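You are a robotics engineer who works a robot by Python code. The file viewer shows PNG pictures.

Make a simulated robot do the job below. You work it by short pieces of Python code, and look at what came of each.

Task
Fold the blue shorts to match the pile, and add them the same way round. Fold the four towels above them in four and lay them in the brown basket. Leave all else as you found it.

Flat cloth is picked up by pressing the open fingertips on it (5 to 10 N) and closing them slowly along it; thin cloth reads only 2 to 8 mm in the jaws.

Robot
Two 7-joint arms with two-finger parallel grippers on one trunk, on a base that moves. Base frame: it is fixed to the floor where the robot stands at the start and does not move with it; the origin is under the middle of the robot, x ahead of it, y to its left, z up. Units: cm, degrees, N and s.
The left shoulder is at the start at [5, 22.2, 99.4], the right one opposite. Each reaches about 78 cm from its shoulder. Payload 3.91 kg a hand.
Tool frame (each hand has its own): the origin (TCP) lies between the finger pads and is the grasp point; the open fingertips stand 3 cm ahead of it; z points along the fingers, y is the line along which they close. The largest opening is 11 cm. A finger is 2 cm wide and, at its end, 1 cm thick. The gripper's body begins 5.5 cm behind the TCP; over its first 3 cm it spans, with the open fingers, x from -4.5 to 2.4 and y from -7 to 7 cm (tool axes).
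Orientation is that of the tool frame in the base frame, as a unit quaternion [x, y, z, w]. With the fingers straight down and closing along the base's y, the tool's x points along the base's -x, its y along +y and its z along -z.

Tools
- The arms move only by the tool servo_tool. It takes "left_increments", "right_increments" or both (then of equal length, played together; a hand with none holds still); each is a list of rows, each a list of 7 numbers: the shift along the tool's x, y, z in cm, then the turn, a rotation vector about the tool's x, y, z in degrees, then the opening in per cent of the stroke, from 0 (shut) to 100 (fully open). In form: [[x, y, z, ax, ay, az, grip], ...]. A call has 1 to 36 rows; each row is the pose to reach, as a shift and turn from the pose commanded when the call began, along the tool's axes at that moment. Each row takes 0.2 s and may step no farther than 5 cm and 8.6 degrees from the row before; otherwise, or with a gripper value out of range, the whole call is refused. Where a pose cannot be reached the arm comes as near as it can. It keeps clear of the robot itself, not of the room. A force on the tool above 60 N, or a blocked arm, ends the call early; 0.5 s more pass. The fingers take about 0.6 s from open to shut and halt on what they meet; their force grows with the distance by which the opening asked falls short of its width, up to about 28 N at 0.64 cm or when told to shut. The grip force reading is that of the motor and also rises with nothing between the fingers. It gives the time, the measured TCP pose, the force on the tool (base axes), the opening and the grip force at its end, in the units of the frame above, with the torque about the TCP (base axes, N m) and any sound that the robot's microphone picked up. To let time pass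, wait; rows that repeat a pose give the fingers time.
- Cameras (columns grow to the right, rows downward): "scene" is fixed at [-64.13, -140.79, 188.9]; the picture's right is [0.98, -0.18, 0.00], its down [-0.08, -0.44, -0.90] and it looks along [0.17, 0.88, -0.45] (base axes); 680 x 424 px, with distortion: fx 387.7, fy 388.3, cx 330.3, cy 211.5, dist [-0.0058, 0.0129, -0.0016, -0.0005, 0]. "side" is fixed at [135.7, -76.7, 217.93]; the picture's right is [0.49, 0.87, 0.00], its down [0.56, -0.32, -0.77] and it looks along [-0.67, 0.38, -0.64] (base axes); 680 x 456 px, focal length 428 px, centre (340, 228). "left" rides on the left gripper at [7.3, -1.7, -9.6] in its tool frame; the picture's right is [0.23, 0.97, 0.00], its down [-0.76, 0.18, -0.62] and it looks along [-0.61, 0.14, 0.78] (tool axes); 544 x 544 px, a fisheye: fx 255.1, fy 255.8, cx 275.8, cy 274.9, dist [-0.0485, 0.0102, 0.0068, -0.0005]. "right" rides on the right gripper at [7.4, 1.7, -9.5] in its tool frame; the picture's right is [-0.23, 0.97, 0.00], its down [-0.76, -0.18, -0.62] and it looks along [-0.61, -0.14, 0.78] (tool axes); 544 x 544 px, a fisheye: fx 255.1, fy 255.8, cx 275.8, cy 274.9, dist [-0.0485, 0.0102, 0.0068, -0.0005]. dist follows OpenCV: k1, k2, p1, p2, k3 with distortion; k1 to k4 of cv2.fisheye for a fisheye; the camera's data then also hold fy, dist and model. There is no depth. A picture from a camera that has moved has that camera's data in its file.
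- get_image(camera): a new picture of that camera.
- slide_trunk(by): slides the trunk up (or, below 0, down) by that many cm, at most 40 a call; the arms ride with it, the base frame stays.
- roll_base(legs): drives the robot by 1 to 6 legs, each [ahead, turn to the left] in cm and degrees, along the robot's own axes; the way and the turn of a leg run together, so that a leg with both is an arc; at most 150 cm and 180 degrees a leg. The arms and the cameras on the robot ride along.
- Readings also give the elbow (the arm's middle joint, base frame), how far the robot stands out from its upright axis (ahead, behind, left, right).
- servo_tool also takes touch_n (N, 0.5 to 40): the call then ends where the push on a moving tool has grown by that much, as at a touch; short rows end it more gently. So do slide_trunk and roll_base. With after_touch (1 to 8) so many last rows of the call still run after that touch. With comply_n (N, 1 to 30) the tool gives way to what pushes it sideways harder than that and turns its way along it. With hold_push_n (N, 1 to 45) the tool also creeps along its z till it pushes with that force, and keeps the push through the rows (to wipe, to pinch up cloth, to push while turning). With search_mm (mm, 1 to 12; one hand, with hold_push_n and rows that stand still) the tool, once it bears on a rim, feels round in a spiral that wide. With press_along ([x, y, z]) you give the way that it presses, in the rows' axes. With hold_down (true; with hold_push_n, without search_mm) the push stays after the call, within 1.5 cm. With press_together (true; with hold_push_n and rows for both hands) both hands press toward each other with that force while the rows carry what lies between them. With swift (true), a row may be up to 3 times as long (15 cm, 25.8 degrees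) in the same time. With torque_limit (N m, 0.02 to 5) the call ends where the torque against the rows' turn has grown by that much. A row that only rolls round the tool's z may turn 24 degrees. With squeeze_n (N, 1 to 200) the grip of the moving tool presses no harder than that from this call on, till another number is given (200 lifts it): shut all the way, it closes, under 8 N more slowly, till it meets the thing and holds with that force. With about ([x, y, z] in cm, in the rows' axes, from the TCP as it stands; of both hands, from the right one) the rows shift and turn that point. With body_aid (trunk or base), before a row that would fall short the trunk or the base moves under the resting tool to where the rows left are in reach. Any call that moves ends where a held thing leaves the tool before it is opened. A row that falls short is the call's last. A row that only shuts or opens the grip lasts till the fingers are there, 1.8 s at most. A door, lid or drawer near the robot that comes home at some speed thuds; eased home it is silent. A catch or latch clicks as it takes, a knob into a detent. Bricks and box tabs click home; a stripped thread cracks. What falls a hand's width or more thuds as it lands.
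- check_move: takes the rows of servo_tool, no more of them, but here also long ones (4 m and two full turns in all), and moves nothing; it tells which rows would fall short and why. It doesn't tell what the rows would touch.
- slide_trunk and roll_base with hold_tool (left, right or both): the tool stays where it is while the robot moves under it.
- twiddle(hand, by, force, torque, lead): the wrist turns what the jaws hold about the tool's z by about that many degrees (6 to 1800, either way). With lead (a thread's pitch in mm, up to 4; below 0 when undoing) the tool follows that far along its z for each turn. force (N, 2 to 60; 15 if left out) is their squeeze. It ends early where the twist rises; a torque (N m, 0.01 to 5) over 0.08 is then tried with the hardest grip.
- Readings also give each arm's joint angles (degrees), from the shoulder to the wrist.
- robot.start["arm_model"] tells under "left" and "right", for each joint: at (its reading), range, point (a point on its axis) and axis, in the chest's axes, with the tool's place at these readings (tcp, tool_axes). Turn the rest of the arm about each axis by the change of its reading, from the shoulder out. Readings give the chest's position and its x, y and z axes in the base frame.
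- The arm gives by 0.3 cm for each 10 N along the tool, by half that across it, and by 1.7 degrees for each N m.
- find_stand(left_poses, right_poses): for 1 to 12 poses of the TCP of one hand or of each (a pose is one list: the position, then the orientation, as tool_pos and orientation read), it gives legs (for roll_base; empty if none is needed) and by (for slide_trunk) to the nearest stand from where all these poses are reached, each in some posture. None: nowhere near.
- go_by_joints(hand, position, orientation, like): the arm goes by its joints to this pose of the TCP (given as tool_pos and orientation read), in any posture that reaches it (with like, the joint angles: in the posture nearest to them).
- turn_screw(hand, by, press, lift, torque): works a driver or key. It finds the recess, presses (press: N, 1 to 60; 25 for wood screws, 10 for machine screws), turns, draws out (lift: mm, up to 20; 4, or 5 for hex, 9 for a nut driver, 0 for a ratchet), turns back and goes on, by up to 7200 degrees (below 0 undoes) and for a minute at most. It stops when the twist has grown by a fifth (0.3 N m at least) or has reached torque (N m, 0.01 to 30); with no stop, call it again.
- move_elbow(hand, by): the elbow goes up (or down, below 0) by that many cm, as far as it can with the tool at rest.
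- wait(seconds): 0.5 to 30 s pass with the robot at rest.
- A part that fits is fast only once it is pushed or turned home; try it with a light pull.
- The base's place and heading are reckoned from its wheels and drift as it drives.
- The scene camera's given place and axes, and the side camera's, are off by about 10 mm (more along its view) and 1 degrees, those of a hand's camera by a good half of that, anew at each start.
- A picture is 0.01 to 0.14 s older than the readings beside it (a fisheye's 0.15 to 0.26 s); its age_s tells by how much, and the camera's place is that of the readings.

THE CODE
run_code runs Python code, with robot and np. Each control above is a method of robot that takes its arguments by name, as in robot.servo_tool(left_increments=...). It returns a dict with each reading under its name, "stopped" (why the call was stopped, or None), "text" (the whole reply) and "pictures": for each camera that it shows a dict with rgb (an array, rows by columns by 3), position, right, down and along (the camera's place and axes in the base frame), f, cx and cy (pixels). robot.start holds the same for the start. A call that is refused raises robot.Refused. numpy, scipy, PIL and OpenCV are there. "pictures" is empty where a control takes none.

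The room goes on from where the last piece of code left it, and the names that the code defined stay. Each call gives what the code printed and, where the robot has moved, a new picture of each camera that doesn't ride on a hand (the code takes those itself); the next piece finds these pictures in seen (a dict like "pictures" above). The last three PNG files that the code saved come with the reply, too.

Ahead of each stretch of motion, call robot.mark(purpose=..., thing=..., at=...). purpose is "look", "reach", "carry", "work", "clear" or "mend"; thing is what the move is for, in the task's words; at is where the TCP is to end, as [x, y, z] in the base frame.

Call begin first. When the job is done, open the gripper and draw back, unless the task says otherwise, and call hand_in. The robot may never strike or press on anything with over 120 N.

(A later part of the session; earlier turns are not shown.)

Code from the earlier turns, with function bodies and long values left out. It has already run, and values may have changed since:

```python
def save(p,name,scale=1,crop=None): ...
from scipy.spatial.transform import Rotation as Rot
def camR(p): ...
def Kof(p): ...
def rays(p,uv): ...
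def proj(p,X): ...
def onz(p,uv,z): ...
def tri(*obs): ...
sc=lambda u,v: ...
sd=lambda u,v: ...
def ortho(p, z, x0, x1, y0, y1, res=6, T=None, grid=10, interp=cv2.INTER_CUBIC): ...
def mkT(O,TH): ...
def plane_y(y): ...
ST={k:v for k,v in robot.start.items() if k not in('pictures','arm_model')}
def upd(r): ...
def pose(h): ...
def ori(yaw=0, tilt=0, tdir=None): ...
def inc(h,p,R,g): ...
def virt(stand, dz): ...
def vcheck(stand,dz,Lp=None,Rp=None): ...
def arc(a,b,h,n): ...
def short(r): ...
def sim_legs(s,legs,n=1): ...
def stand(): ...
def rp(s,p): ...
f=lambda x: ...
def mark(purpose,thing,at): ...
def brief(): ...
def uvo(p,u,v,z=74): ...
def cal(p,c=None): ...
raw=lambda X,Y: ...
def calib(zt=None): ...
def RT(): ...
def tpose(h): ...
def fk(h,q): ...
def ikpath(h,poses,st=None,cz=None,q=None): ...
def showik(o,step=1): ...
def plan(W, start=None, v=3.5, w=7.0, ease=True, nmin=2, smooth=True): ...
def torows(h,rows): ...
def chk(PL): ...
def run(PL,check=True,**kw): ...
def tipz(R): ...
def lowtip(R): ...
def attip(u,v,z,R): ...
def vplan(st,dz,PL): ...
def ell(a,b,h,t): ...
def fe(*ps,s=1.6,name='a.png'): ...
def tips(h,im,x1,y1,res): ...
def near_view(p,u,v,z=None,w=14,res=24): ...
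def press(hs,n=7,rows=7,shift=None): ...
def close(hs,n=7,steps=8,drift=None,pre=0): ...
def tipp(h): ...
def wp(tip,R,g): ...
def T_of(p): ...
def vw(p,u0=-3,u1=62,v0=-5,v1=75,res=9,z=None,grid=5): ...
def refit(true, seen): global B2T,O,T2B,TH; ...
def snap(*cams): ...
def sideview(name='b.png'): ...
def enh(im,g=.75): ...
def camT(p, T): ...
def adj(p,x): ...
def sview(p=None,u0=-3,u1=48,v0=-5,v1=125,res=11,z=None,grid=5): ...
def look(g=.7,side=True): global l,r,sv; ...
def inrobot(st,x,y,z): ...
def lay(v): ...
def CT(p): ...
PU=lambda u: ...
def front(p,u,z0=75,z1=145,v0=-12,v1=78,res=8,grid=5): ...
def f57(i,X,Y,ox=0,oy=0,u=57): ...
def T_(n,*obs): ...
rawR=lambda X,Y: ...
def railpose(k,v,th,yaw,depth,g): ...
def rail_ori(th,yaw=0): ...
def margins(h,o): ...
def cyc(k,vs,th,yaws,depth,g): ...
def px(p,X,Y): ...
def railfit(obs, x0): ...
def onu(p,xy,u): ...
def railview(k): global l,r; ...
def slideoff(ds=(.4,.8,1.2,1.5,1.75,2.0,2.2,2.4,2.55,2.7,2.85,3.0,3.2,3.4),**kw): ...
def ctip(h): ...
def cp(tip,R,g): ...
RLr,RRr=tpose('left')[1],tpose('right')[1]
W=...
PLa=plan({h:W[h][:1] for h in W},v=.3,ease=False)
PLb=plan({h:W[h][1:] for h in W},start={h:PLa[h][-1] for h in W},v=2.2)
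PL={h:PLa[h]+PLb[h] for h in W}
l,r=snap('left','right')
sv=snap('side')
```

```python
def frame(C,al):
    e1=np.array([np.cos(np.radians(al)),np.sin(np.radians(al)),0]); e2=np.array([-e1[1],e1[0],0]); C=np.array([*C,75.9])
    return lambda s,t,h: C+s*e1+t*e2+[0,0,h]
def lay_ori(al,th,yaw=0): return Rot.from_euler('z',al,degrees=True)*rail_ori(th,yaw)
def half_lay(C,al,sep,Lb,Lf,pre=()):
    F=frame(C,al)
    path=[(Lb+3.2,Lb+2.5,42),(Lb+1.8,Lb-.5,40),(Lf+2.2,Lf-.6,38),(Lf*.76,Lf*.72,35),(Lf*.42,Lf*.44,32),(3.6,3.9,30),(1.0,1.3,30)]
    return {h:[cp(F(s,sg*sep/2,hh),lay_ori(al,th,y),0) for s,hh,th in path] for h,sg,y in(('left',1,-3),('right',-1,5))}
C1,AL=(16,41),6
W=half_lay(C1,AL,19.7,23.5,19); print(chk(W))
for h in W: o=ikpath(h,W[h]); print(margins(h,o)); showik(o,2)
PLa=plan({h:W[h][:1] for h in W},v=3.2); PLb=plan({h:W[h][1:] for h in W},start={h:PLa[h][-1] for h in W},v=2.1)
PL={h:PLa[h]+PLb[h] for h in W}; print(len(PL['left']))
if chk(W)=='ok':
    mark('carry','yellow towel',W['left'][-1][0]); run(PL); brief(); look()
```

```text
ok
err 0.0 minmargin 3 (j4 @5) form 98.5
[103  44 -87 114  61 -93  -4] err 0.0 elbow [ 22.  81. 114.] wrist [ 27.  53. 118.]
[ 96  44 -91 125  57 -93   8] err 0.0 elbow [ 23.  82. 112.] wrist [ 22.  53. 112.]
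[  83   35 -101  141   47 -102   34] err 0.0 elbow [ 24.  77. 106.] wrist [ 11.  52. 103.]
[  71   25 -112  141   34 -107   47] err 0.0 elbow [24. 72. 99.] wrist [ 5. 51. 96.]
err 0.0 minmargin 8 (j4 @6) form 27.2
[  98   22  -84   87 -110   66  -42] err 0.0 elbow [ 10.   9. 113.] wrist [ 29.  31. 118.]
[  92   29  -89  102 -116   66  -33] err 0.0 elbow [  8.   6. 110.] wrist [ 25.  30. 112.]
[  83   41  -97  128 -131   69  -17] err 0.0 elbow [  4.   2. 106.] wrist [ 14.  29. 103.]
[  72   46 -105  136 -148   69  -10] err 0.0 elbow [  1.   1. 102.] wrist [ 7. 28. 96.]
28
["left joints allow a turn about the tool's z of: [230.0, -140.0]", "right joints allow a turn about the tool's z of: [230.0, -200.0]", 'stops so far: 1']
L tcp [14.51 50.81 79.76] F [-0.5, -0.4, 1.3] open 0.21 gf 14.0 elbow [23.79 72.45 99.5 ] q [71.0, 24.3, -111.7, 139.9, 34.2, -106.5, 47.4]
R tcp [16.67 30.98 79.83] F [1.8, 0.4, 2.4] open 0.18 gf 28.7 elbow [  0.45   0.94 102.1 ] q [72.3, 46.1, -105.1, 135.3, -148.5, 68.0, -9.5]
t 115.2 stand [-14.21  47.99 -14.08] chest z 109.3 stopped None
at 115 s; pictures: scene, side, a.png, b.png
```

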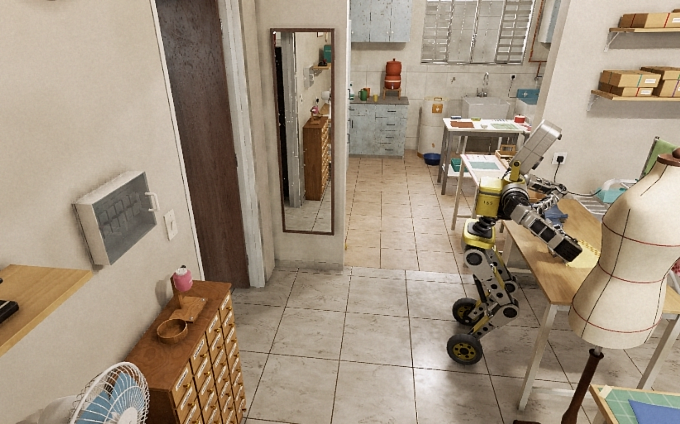

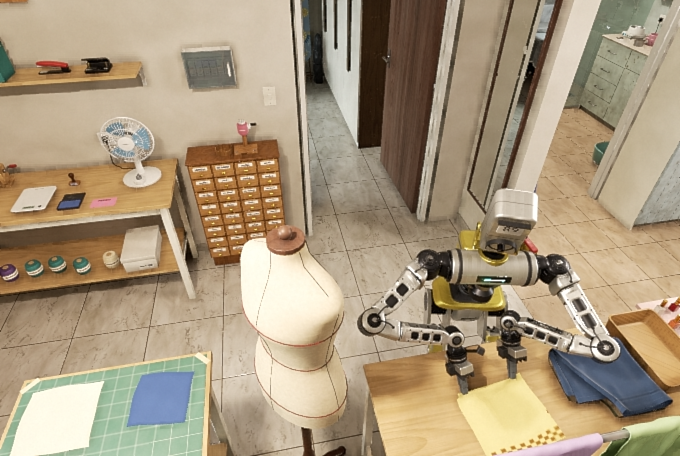

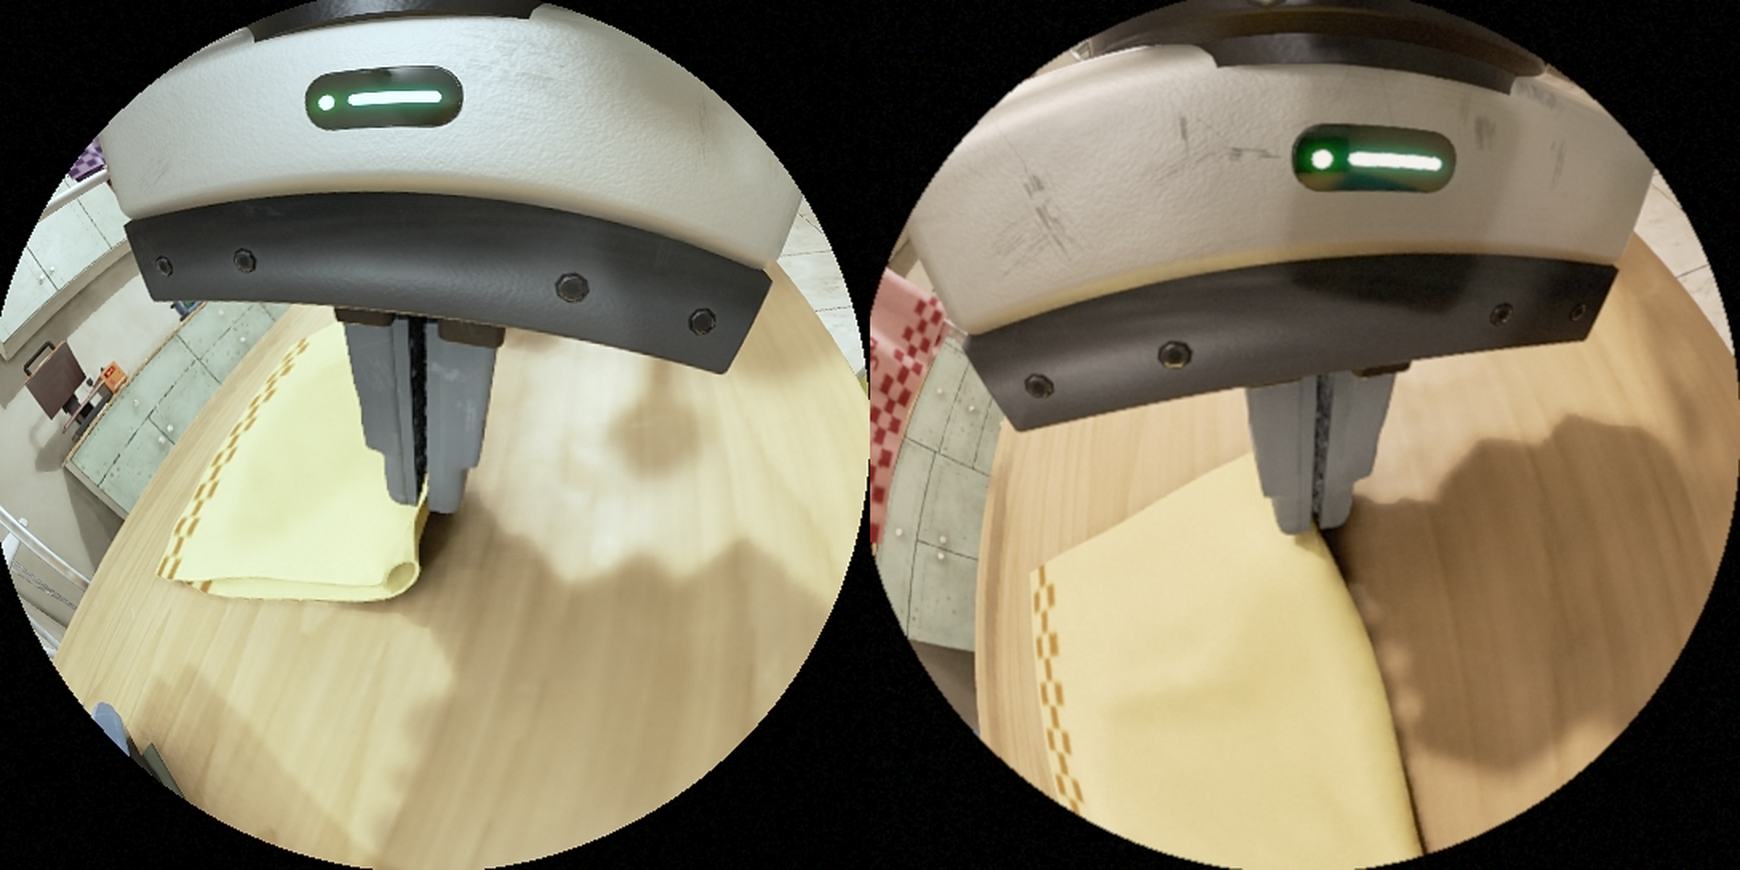

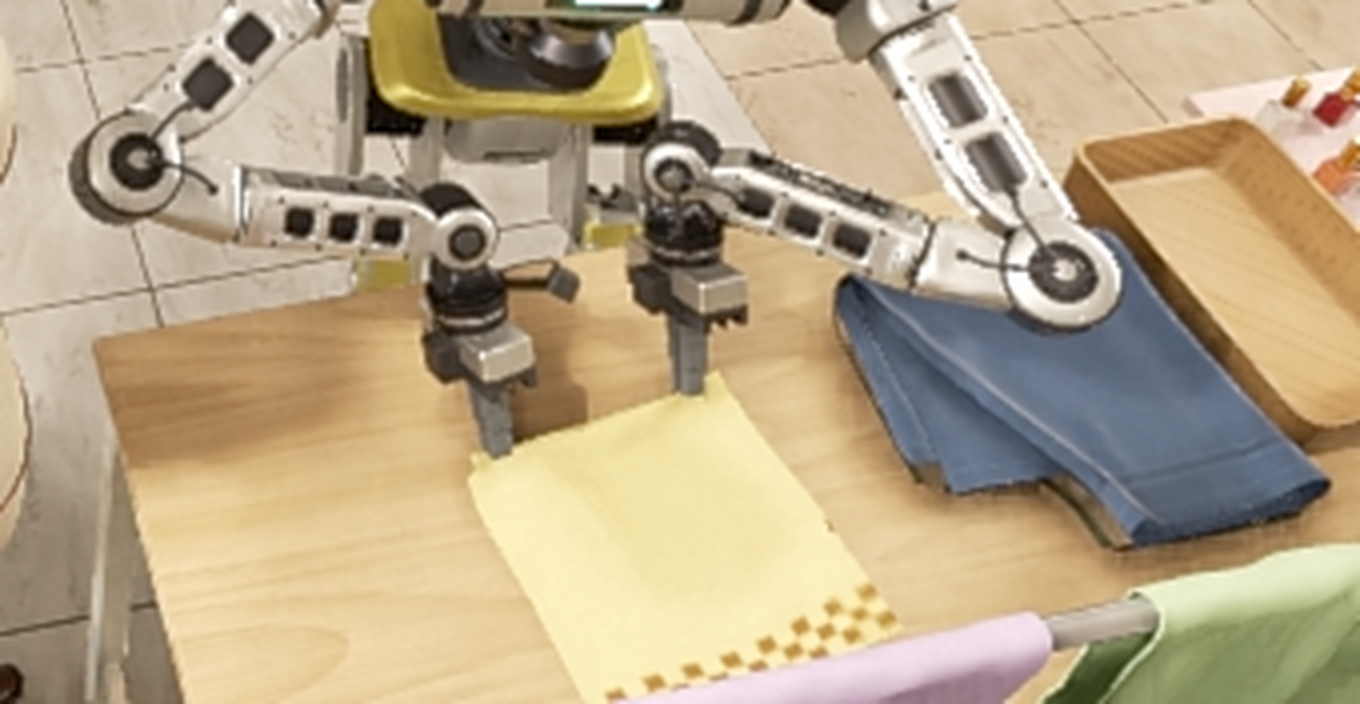

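```python
def release_half(C,al,sep,to):
    F=frame(C,al); A={};B={}
    for h,sg,y in(('left',1,-3),('right',-1,5)):
        A[h]=[cp(F(1.2,sg*sep/2,1.9),lay_ori(al,28,y),24),cp(F(-.8,sg*sep/2,2.4),lay_ori(al,20,y),28)]
        B[h]=[cp(F(-.5,sg*sep/2,6),lay_ori(al,14,y),32)]+to[h]
    PLa=plan(A,v=1.,ease=False,nmin=4); PLb=plan(B,start={h:PLa[h][-1] for h in A},v=3.5)
    return {h:PLa[h]+PLb[h] for h in A}
F=frame(C1,AL)
to={h:[cp(F(15,sg*9.5,14),lay_ori(AL,0,0),36)] for h,sg in(('left',1),('right',-1))}
PL=release_half(C1,AL,19.7,to); print(len(PL['left']))
mark('clear','yellow towel',to['left'][0][0]); run(PL); brief(); look(side=False)
def tv(u0=8,u1=48,v0=22,v1=62,res=18,z=76.2): save(np.hstack([vw(l,u0,u1,v0,v1,res,z,2),vw(r,u0,u1,v0,v1,res,z,2)]),'b.png')
tv()
```

```text
12
["left joints allow a turn about the tool's z of: [160.0, -170.0]", "right joints allow a turn about the tool's z of: [220.0, -120.0]", 'stops so far: 1']
L tcp [30.04 51.97 92.85] F [-1.1, 1.8, -1.0] open 3.87 gf 0.0 elbow [ 23.47  79.66 107.8 ] q [85.5, 39.7, -79.7, 106.8, 88.7, -98.4, -3.1]
R tcp [31.95 33.15 92.72] F [1.2, 1.4, 0.9] open 3.9 gf 0.0 elbow [ 11.93  12.54 111.2 ] q [93.5, 15.4, -90.7, 79.1, -86.5, 91.2, -46.3]
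t 118.1 stand [-14.21  47.99 -14.08] chest z 109.39 stopped None
at 118 s; pictures: scene, side, a.png, b.png
```

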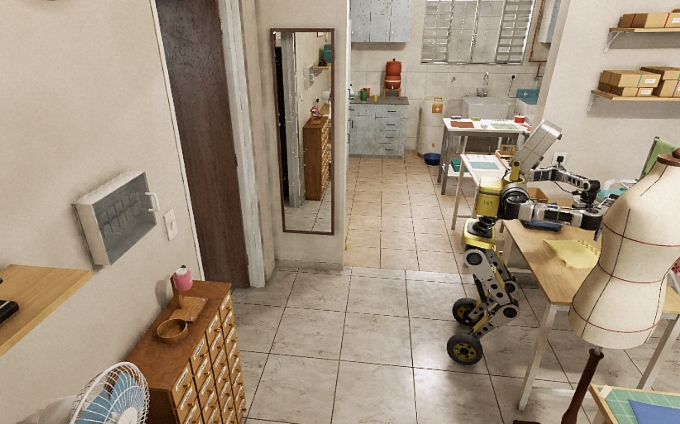

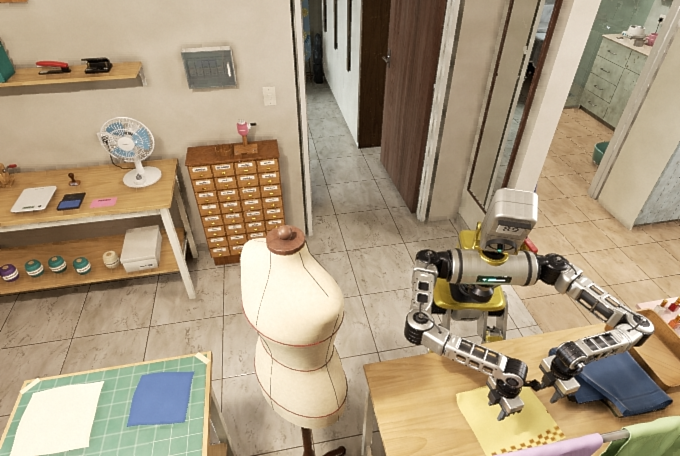

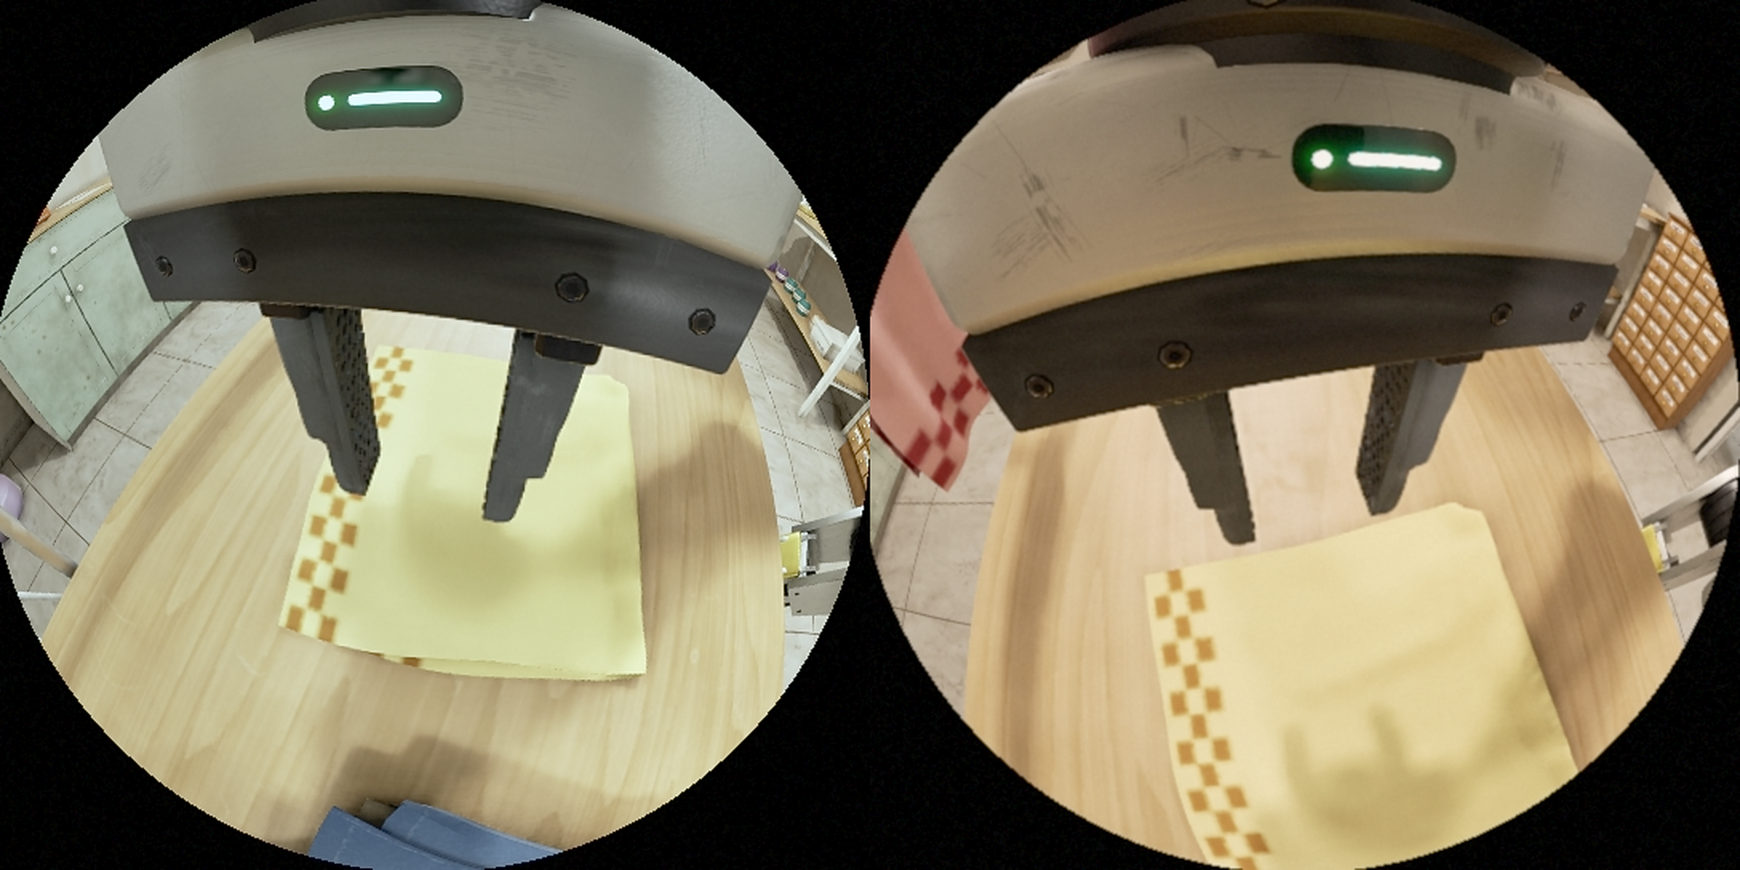

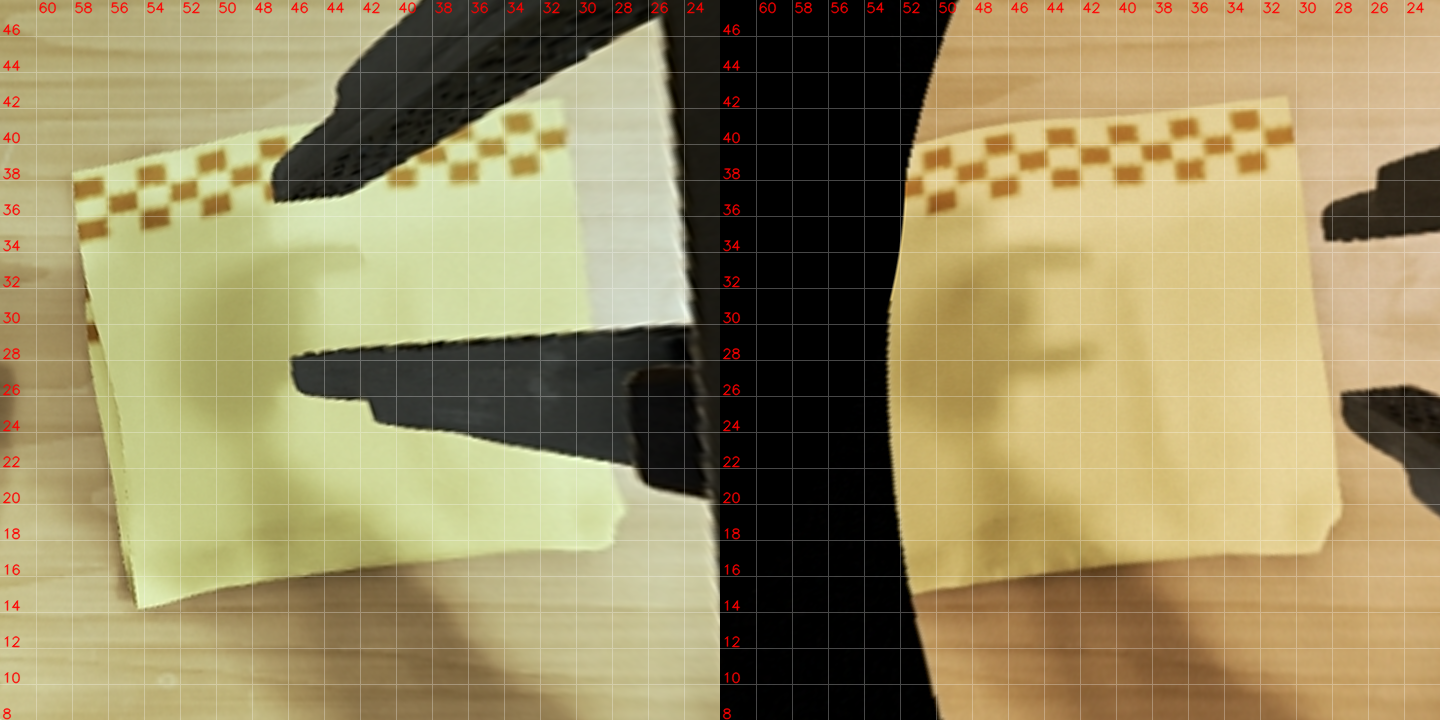

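```python
al=8.5; e1=np.array([np.cos(np.radians(al)),np.sin(np.radians(al)),0])
Rv=lay_ori(al,0); G0=34
P={'left':np.array([39.2,54.5,75.9])-2.9*e1,'right':np.array([42.05,34.2,75.9])-2.9*e1}
W={h:[cp(P[h]+[-1,0,5],Rv,G0),cp(P[h]+[0,0,1.0],Rv,G0)] for h in P}
mark('mend','yellow towel',W['left'][-1][0]); run(plan(W))
def pinch(hs,n=7,drift=None,steps=7):
    press(hs,n=n,rows=6)
    f=[ST[h+'_wrist_force'][2] for h in hs]; z=[ctip(h)[2] for h in hs]; print('press',f,np.round(z,2))
    close(hs,n=n,steps=steps,drift=drift,pre=0 if min(f)>4.5 else 3)
    print('held',[ST[h+'_opening'] for h in hs],[ST[h+'_grasp_force'] for h in hs],[ctip(h) for h in hs])
pinch(['left','right'],drift={h:-1.6*e1[:2] for h in P})
def jaws():
    global l,r
    l,r=snap('left','right'); save(np.hstack([enh(p['rgb'][::-1,::-1],.8)[170:470,110:450] for p in(l,r)]),'a.png',2.4)
jaws()
```

```text
["left joints allow a turn about the tool's z of: [150.0, -190.0]", "right joints allow a turn about the tool's z of: [240.0, -100.0]", 'stops so far: 1']
["left joints allow a turn about the tool's z of: [150.0, -190.0]", "right joints allow a turn about the tool's z of: [240.0, -100.0]", 'stops so far: 1']
press [7.1, 8.5] [76.16 76.12]
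["left joints allow a turn about the tool's z of: [160.0, -190.0]", "right joints allow a turn about the tool's z of: [230.0, -110.0]", 'stops so far: 1']
held [0.29, 0.34] [4.3, 3.2] [array([34.87, 53.75, 76.14]), array([37.74, 33.65, 76.13])]
at 124 s; pictures: scene, side, a.png
```

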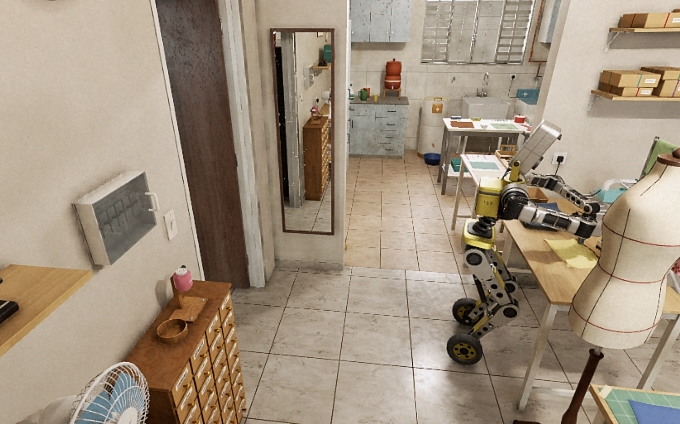

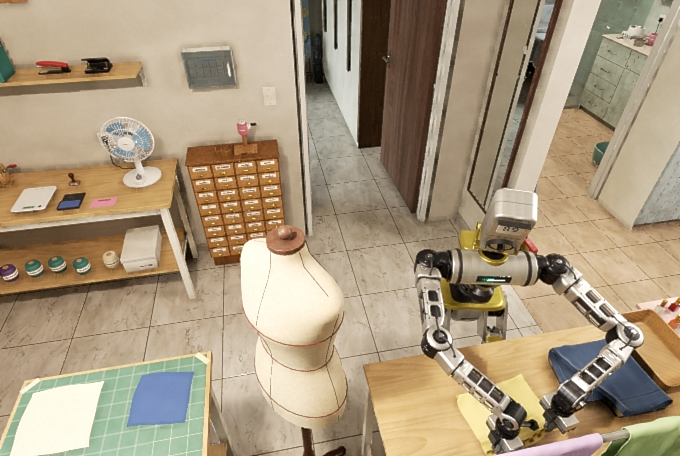

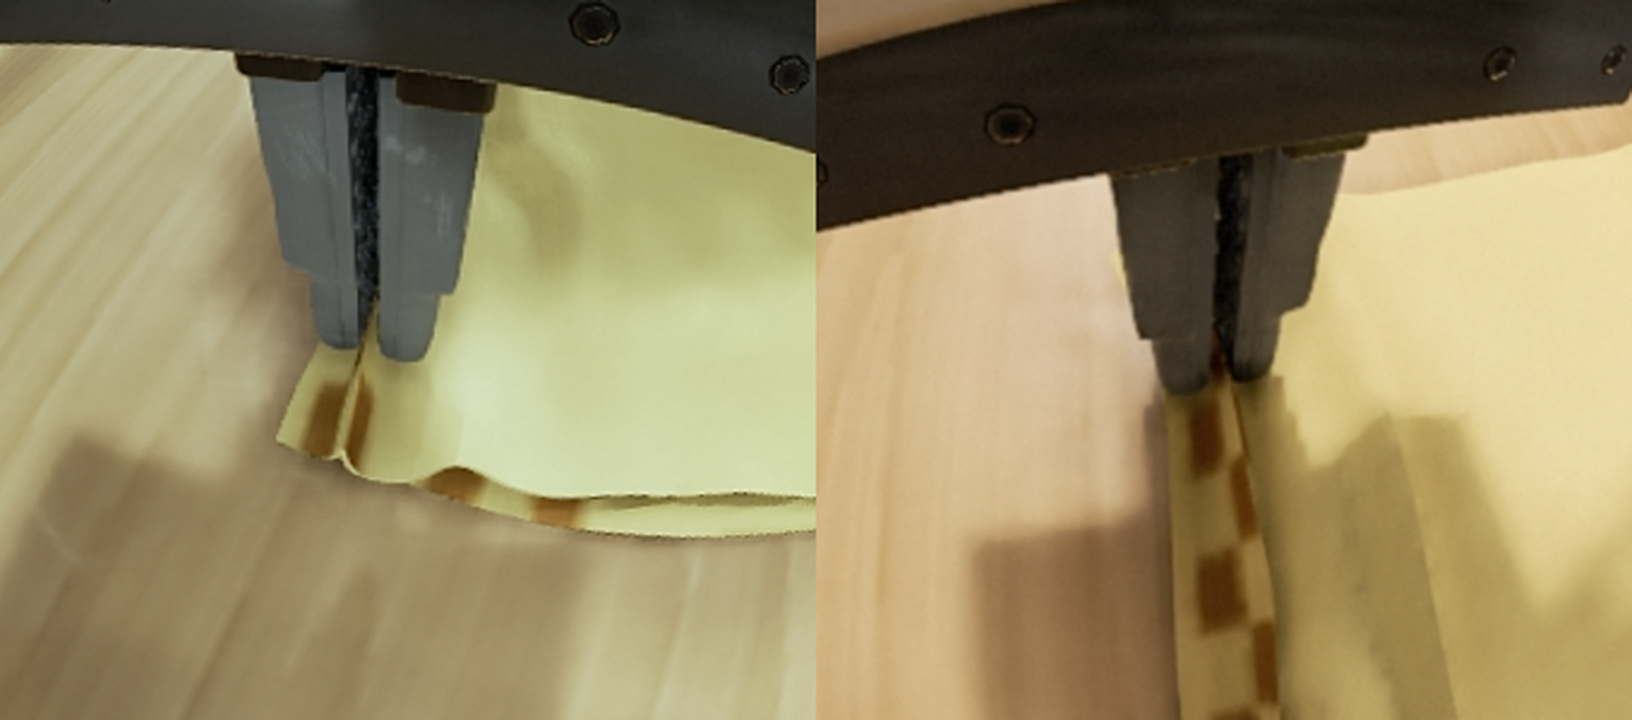

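```python
S0={h:ctip(h)-20*e1-[0,0,.2] for h in P}
def sh(h,s,hh,th=0,g=0): return cp(S0[h]+s*e1+[0,0,hh],lay_ori(al,th),g)
W={h:[sh(h,s,hh,th) for s,hh,th in[(17,6,0),(10,14,-5),(2,19,-12),(-4,18.6,-16),(-5.5,15.5,-18)]] for h in P}
print(chk(W))
for h in W: print(margins(h,ikpath(h,W[h])))
if chk(W)=='ok':
    PL=plan(W,v=2.4); print(len(PL['left'])); mark('mend','yellow towel',W['left'][-1][0]); run(PL); brief(); look(); save(np.hstack([vw(l,6,46,22,62,18,76.1,2),sview(sv,6,46,22,62,18,76.1,2)]),'c.png')
```

```text
ok
err 0.0 minmargin 11 (j4 @4) form 104.3
err 0.0 minmargin 12 (j6 @3) form 29.9
16
["left joints allow a turn about the tool's z of: [200.0, -190.0]", "right joints allow a turn about the tool's z of: [230.0, -140.0]", 'stops so far: 1']
L tcp [10.44 50.11 93.95] F [1.0, 1.6, 0.2] open 0.26 gf 3.5 elbow [ 23.93  78.34 106.8 ] q [83.2, 36.8, -76.9, 132.8, 108.2, -91.5, 29.7]
R tcp [13.4  29.91 94.02] F [1.4, 0.2, -0.9] open 0.21 gf 27.6 elbow [  6.54   5.01 112.5 ] q [97.3, 33.3, -92.6, 115.2, -68.1, 98.2, -30.0]
t 127.3 stand [-14.21  47.99 -14.08] chest z 109.28 stopped None
at 128 s; pictures: scene, side, a.png, b.png, c.png
```

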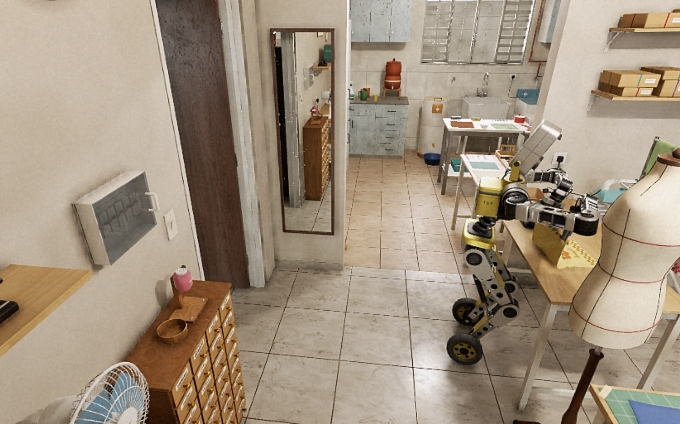

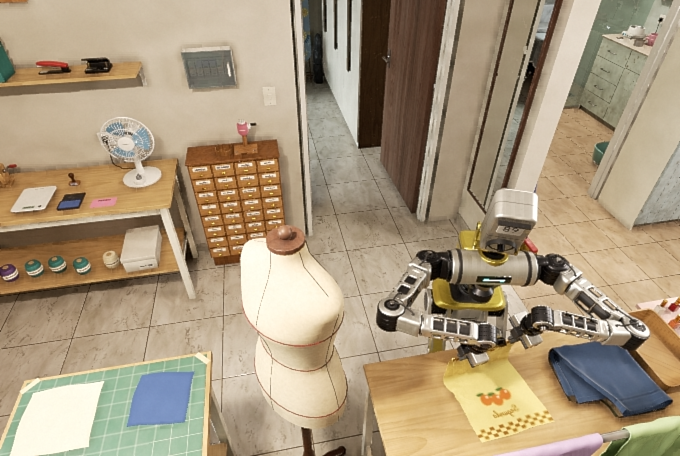

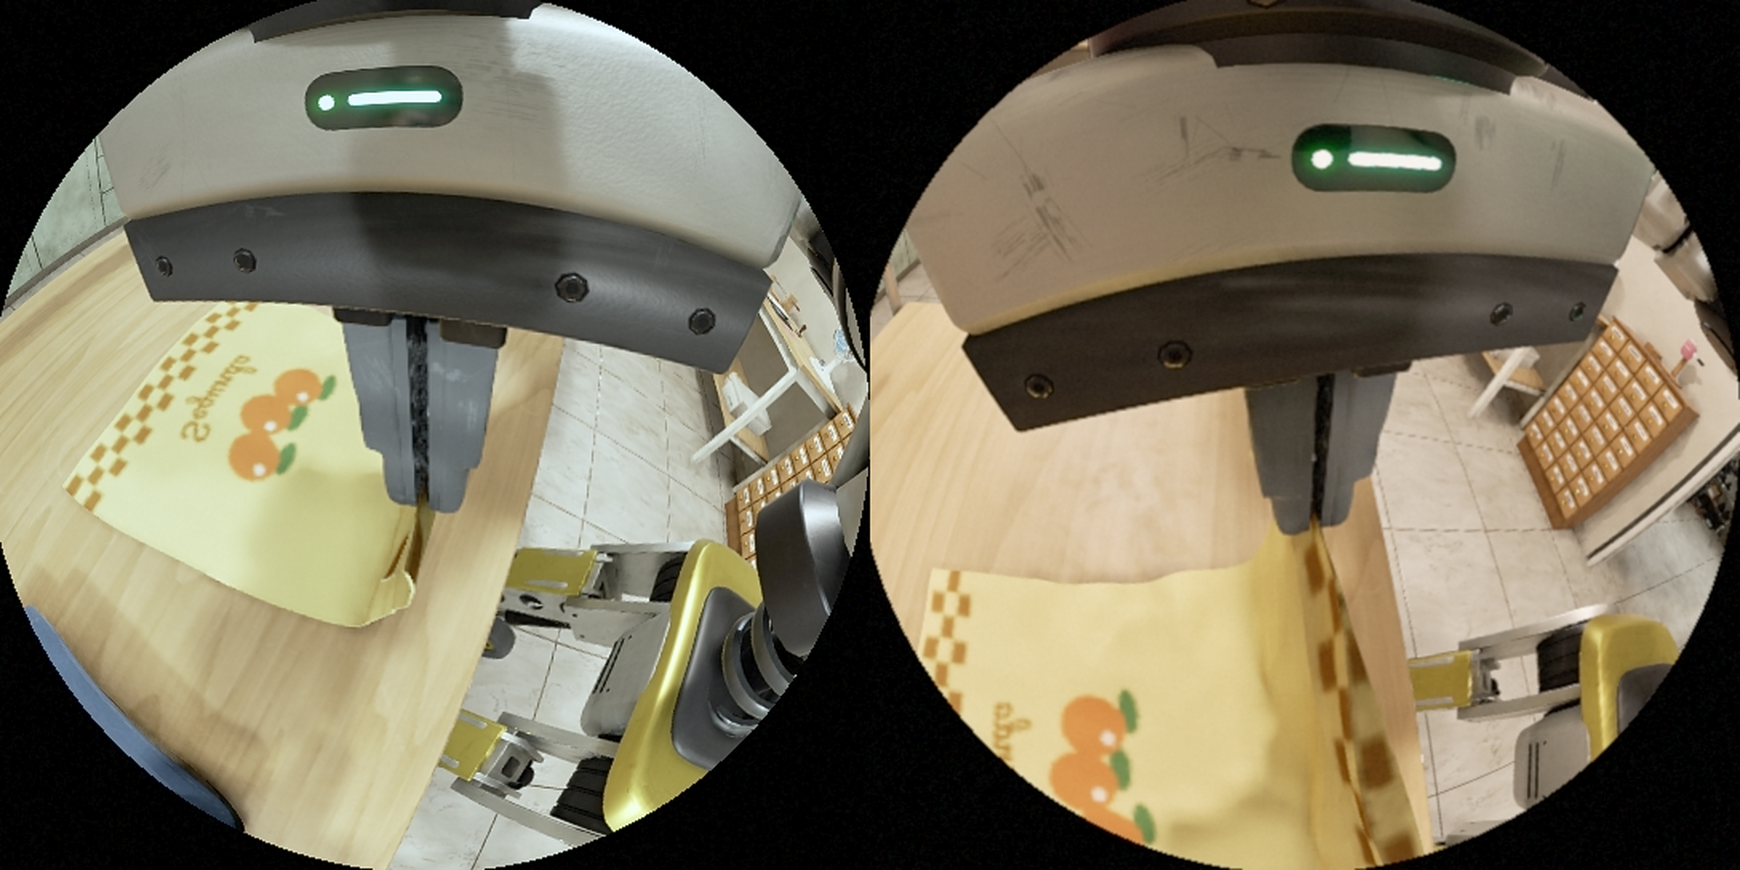

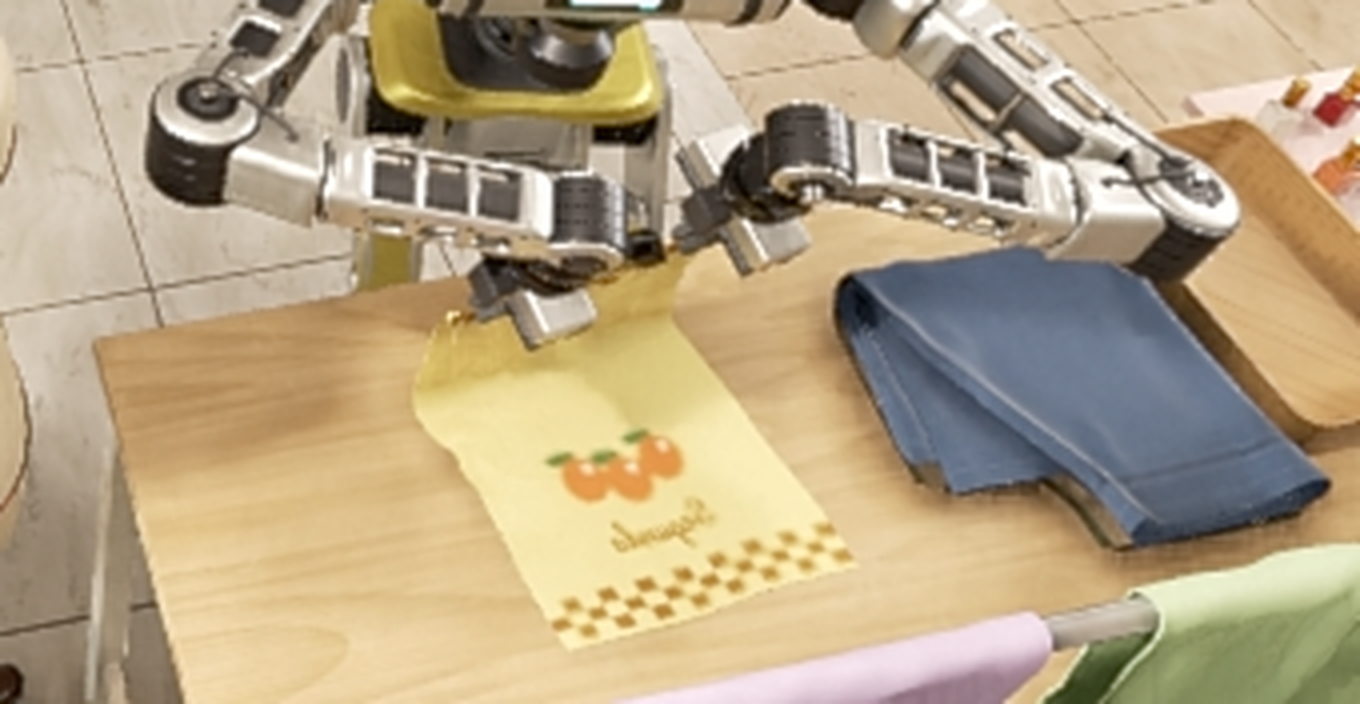

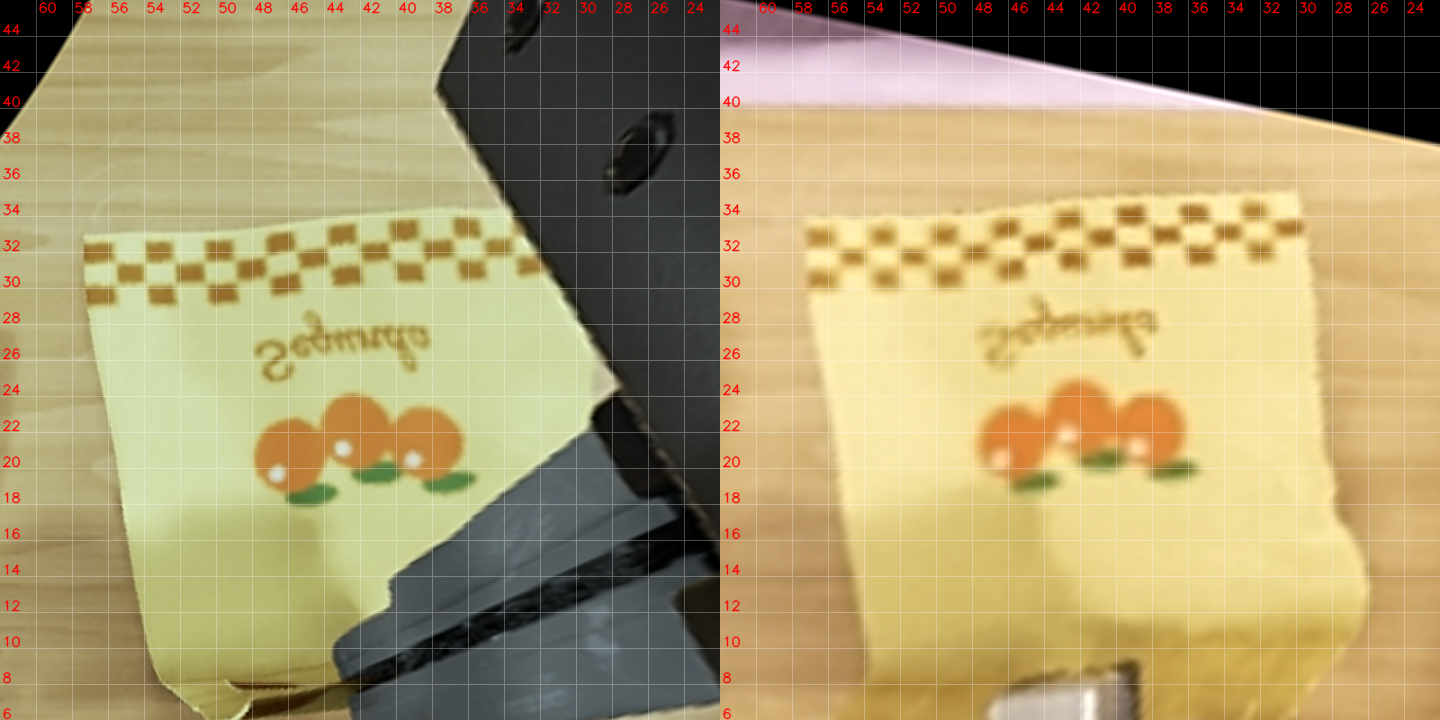

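```python
E={'left':np.array([28.7,53.1,75.9]),'right':np.array([30.3,33.0,75.9])}
al=5; e1=np.array([np.cos(np.radians(al)),np.sin(np.radians(al)),0])
def se(h,s,hh,th=0,g=0): return cp(E[h]+s*e1+[0,0,hh],lay_ori(al,th),g)
W={h:[se(h,s,hh,th) for s,hh,th in[(-14.3,15.0,-10),(-8.3,12.3,-3),(-3,6.3,0),(-.6,2.2,0),(0,.62,0)]] for h in P}
PL=plan(W,v=2.2); mark('mend','yellow towel',W['left'][-1][0]); run(PL); print([ctip(h) for h in P],[ST[h+'_wrist_force'] for h in P])
A={h:[se(h,2.1,.55,0,40)] for h in P}
PLa=plan(A,v=.45,ease=False)
Fq=frame((12.5,41.5),5)
B={'left':[se('left',2.1,4,0,42),cp(Fq(19,4,12),ori(-45,0),46)],'right':[se('right',2.1,4,0,42),cp(Fq(5,-11,12),ori(-45,0),46)]}
PLb=plan(B,start={h:PLa[h][-1] for h in A},v=3.2)
PL={h:PLa[h]+PLb[h] for h in A}; mark('clear','yellow towel',B['left'][-1][0]); run(PL); brief(); look(); tv(4,44)
save(sview(sv,4,44,22,62,18,76.2,2),'c.png')
```

```text
["left joints allow a turn about the tool's z of: [170.0, -180.0]", "right joints allow a turn about the tool's z of: [210.0, -120.0]", 'stops so far: 1']
[array([28.75, 53.13, 76.46]), array([30.32, 32.98, 76.41])] [[-0.1, 0.8, 1.2], [1.0, -0.6, -0.5]]
["left joints allow a turn about the tool's z of: [200.0, -140.0]", "right joints allow a turn about the tool's z of: [240.0, -100.0]", 'stops so far: 1']
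L tcp [31.07 47.15 90.99] F [0.9, 2.0, -0.3] open 4.97 gf 0.1 elbow [ 24.85  75.16 106.7 ] q [83.5, 30.4, -80.5, 98.6, 85.4, -97.0, 36.5]
R tcp [18.41 31.07 90.95] F [0.1, 1.1, -0.9] open 5.02 gf 0.0 elbow [  6.6    4.82 111.4 ] q [94.7, 33.6, -93.9, 117.6, -87.4, 87.2, -65.3]
t 134.5 stand [-14.21  47.99 -14.08] chest z 109.38 stopped None
at 134 s; pictures: scene, side, a.png, b.png, c.png
```

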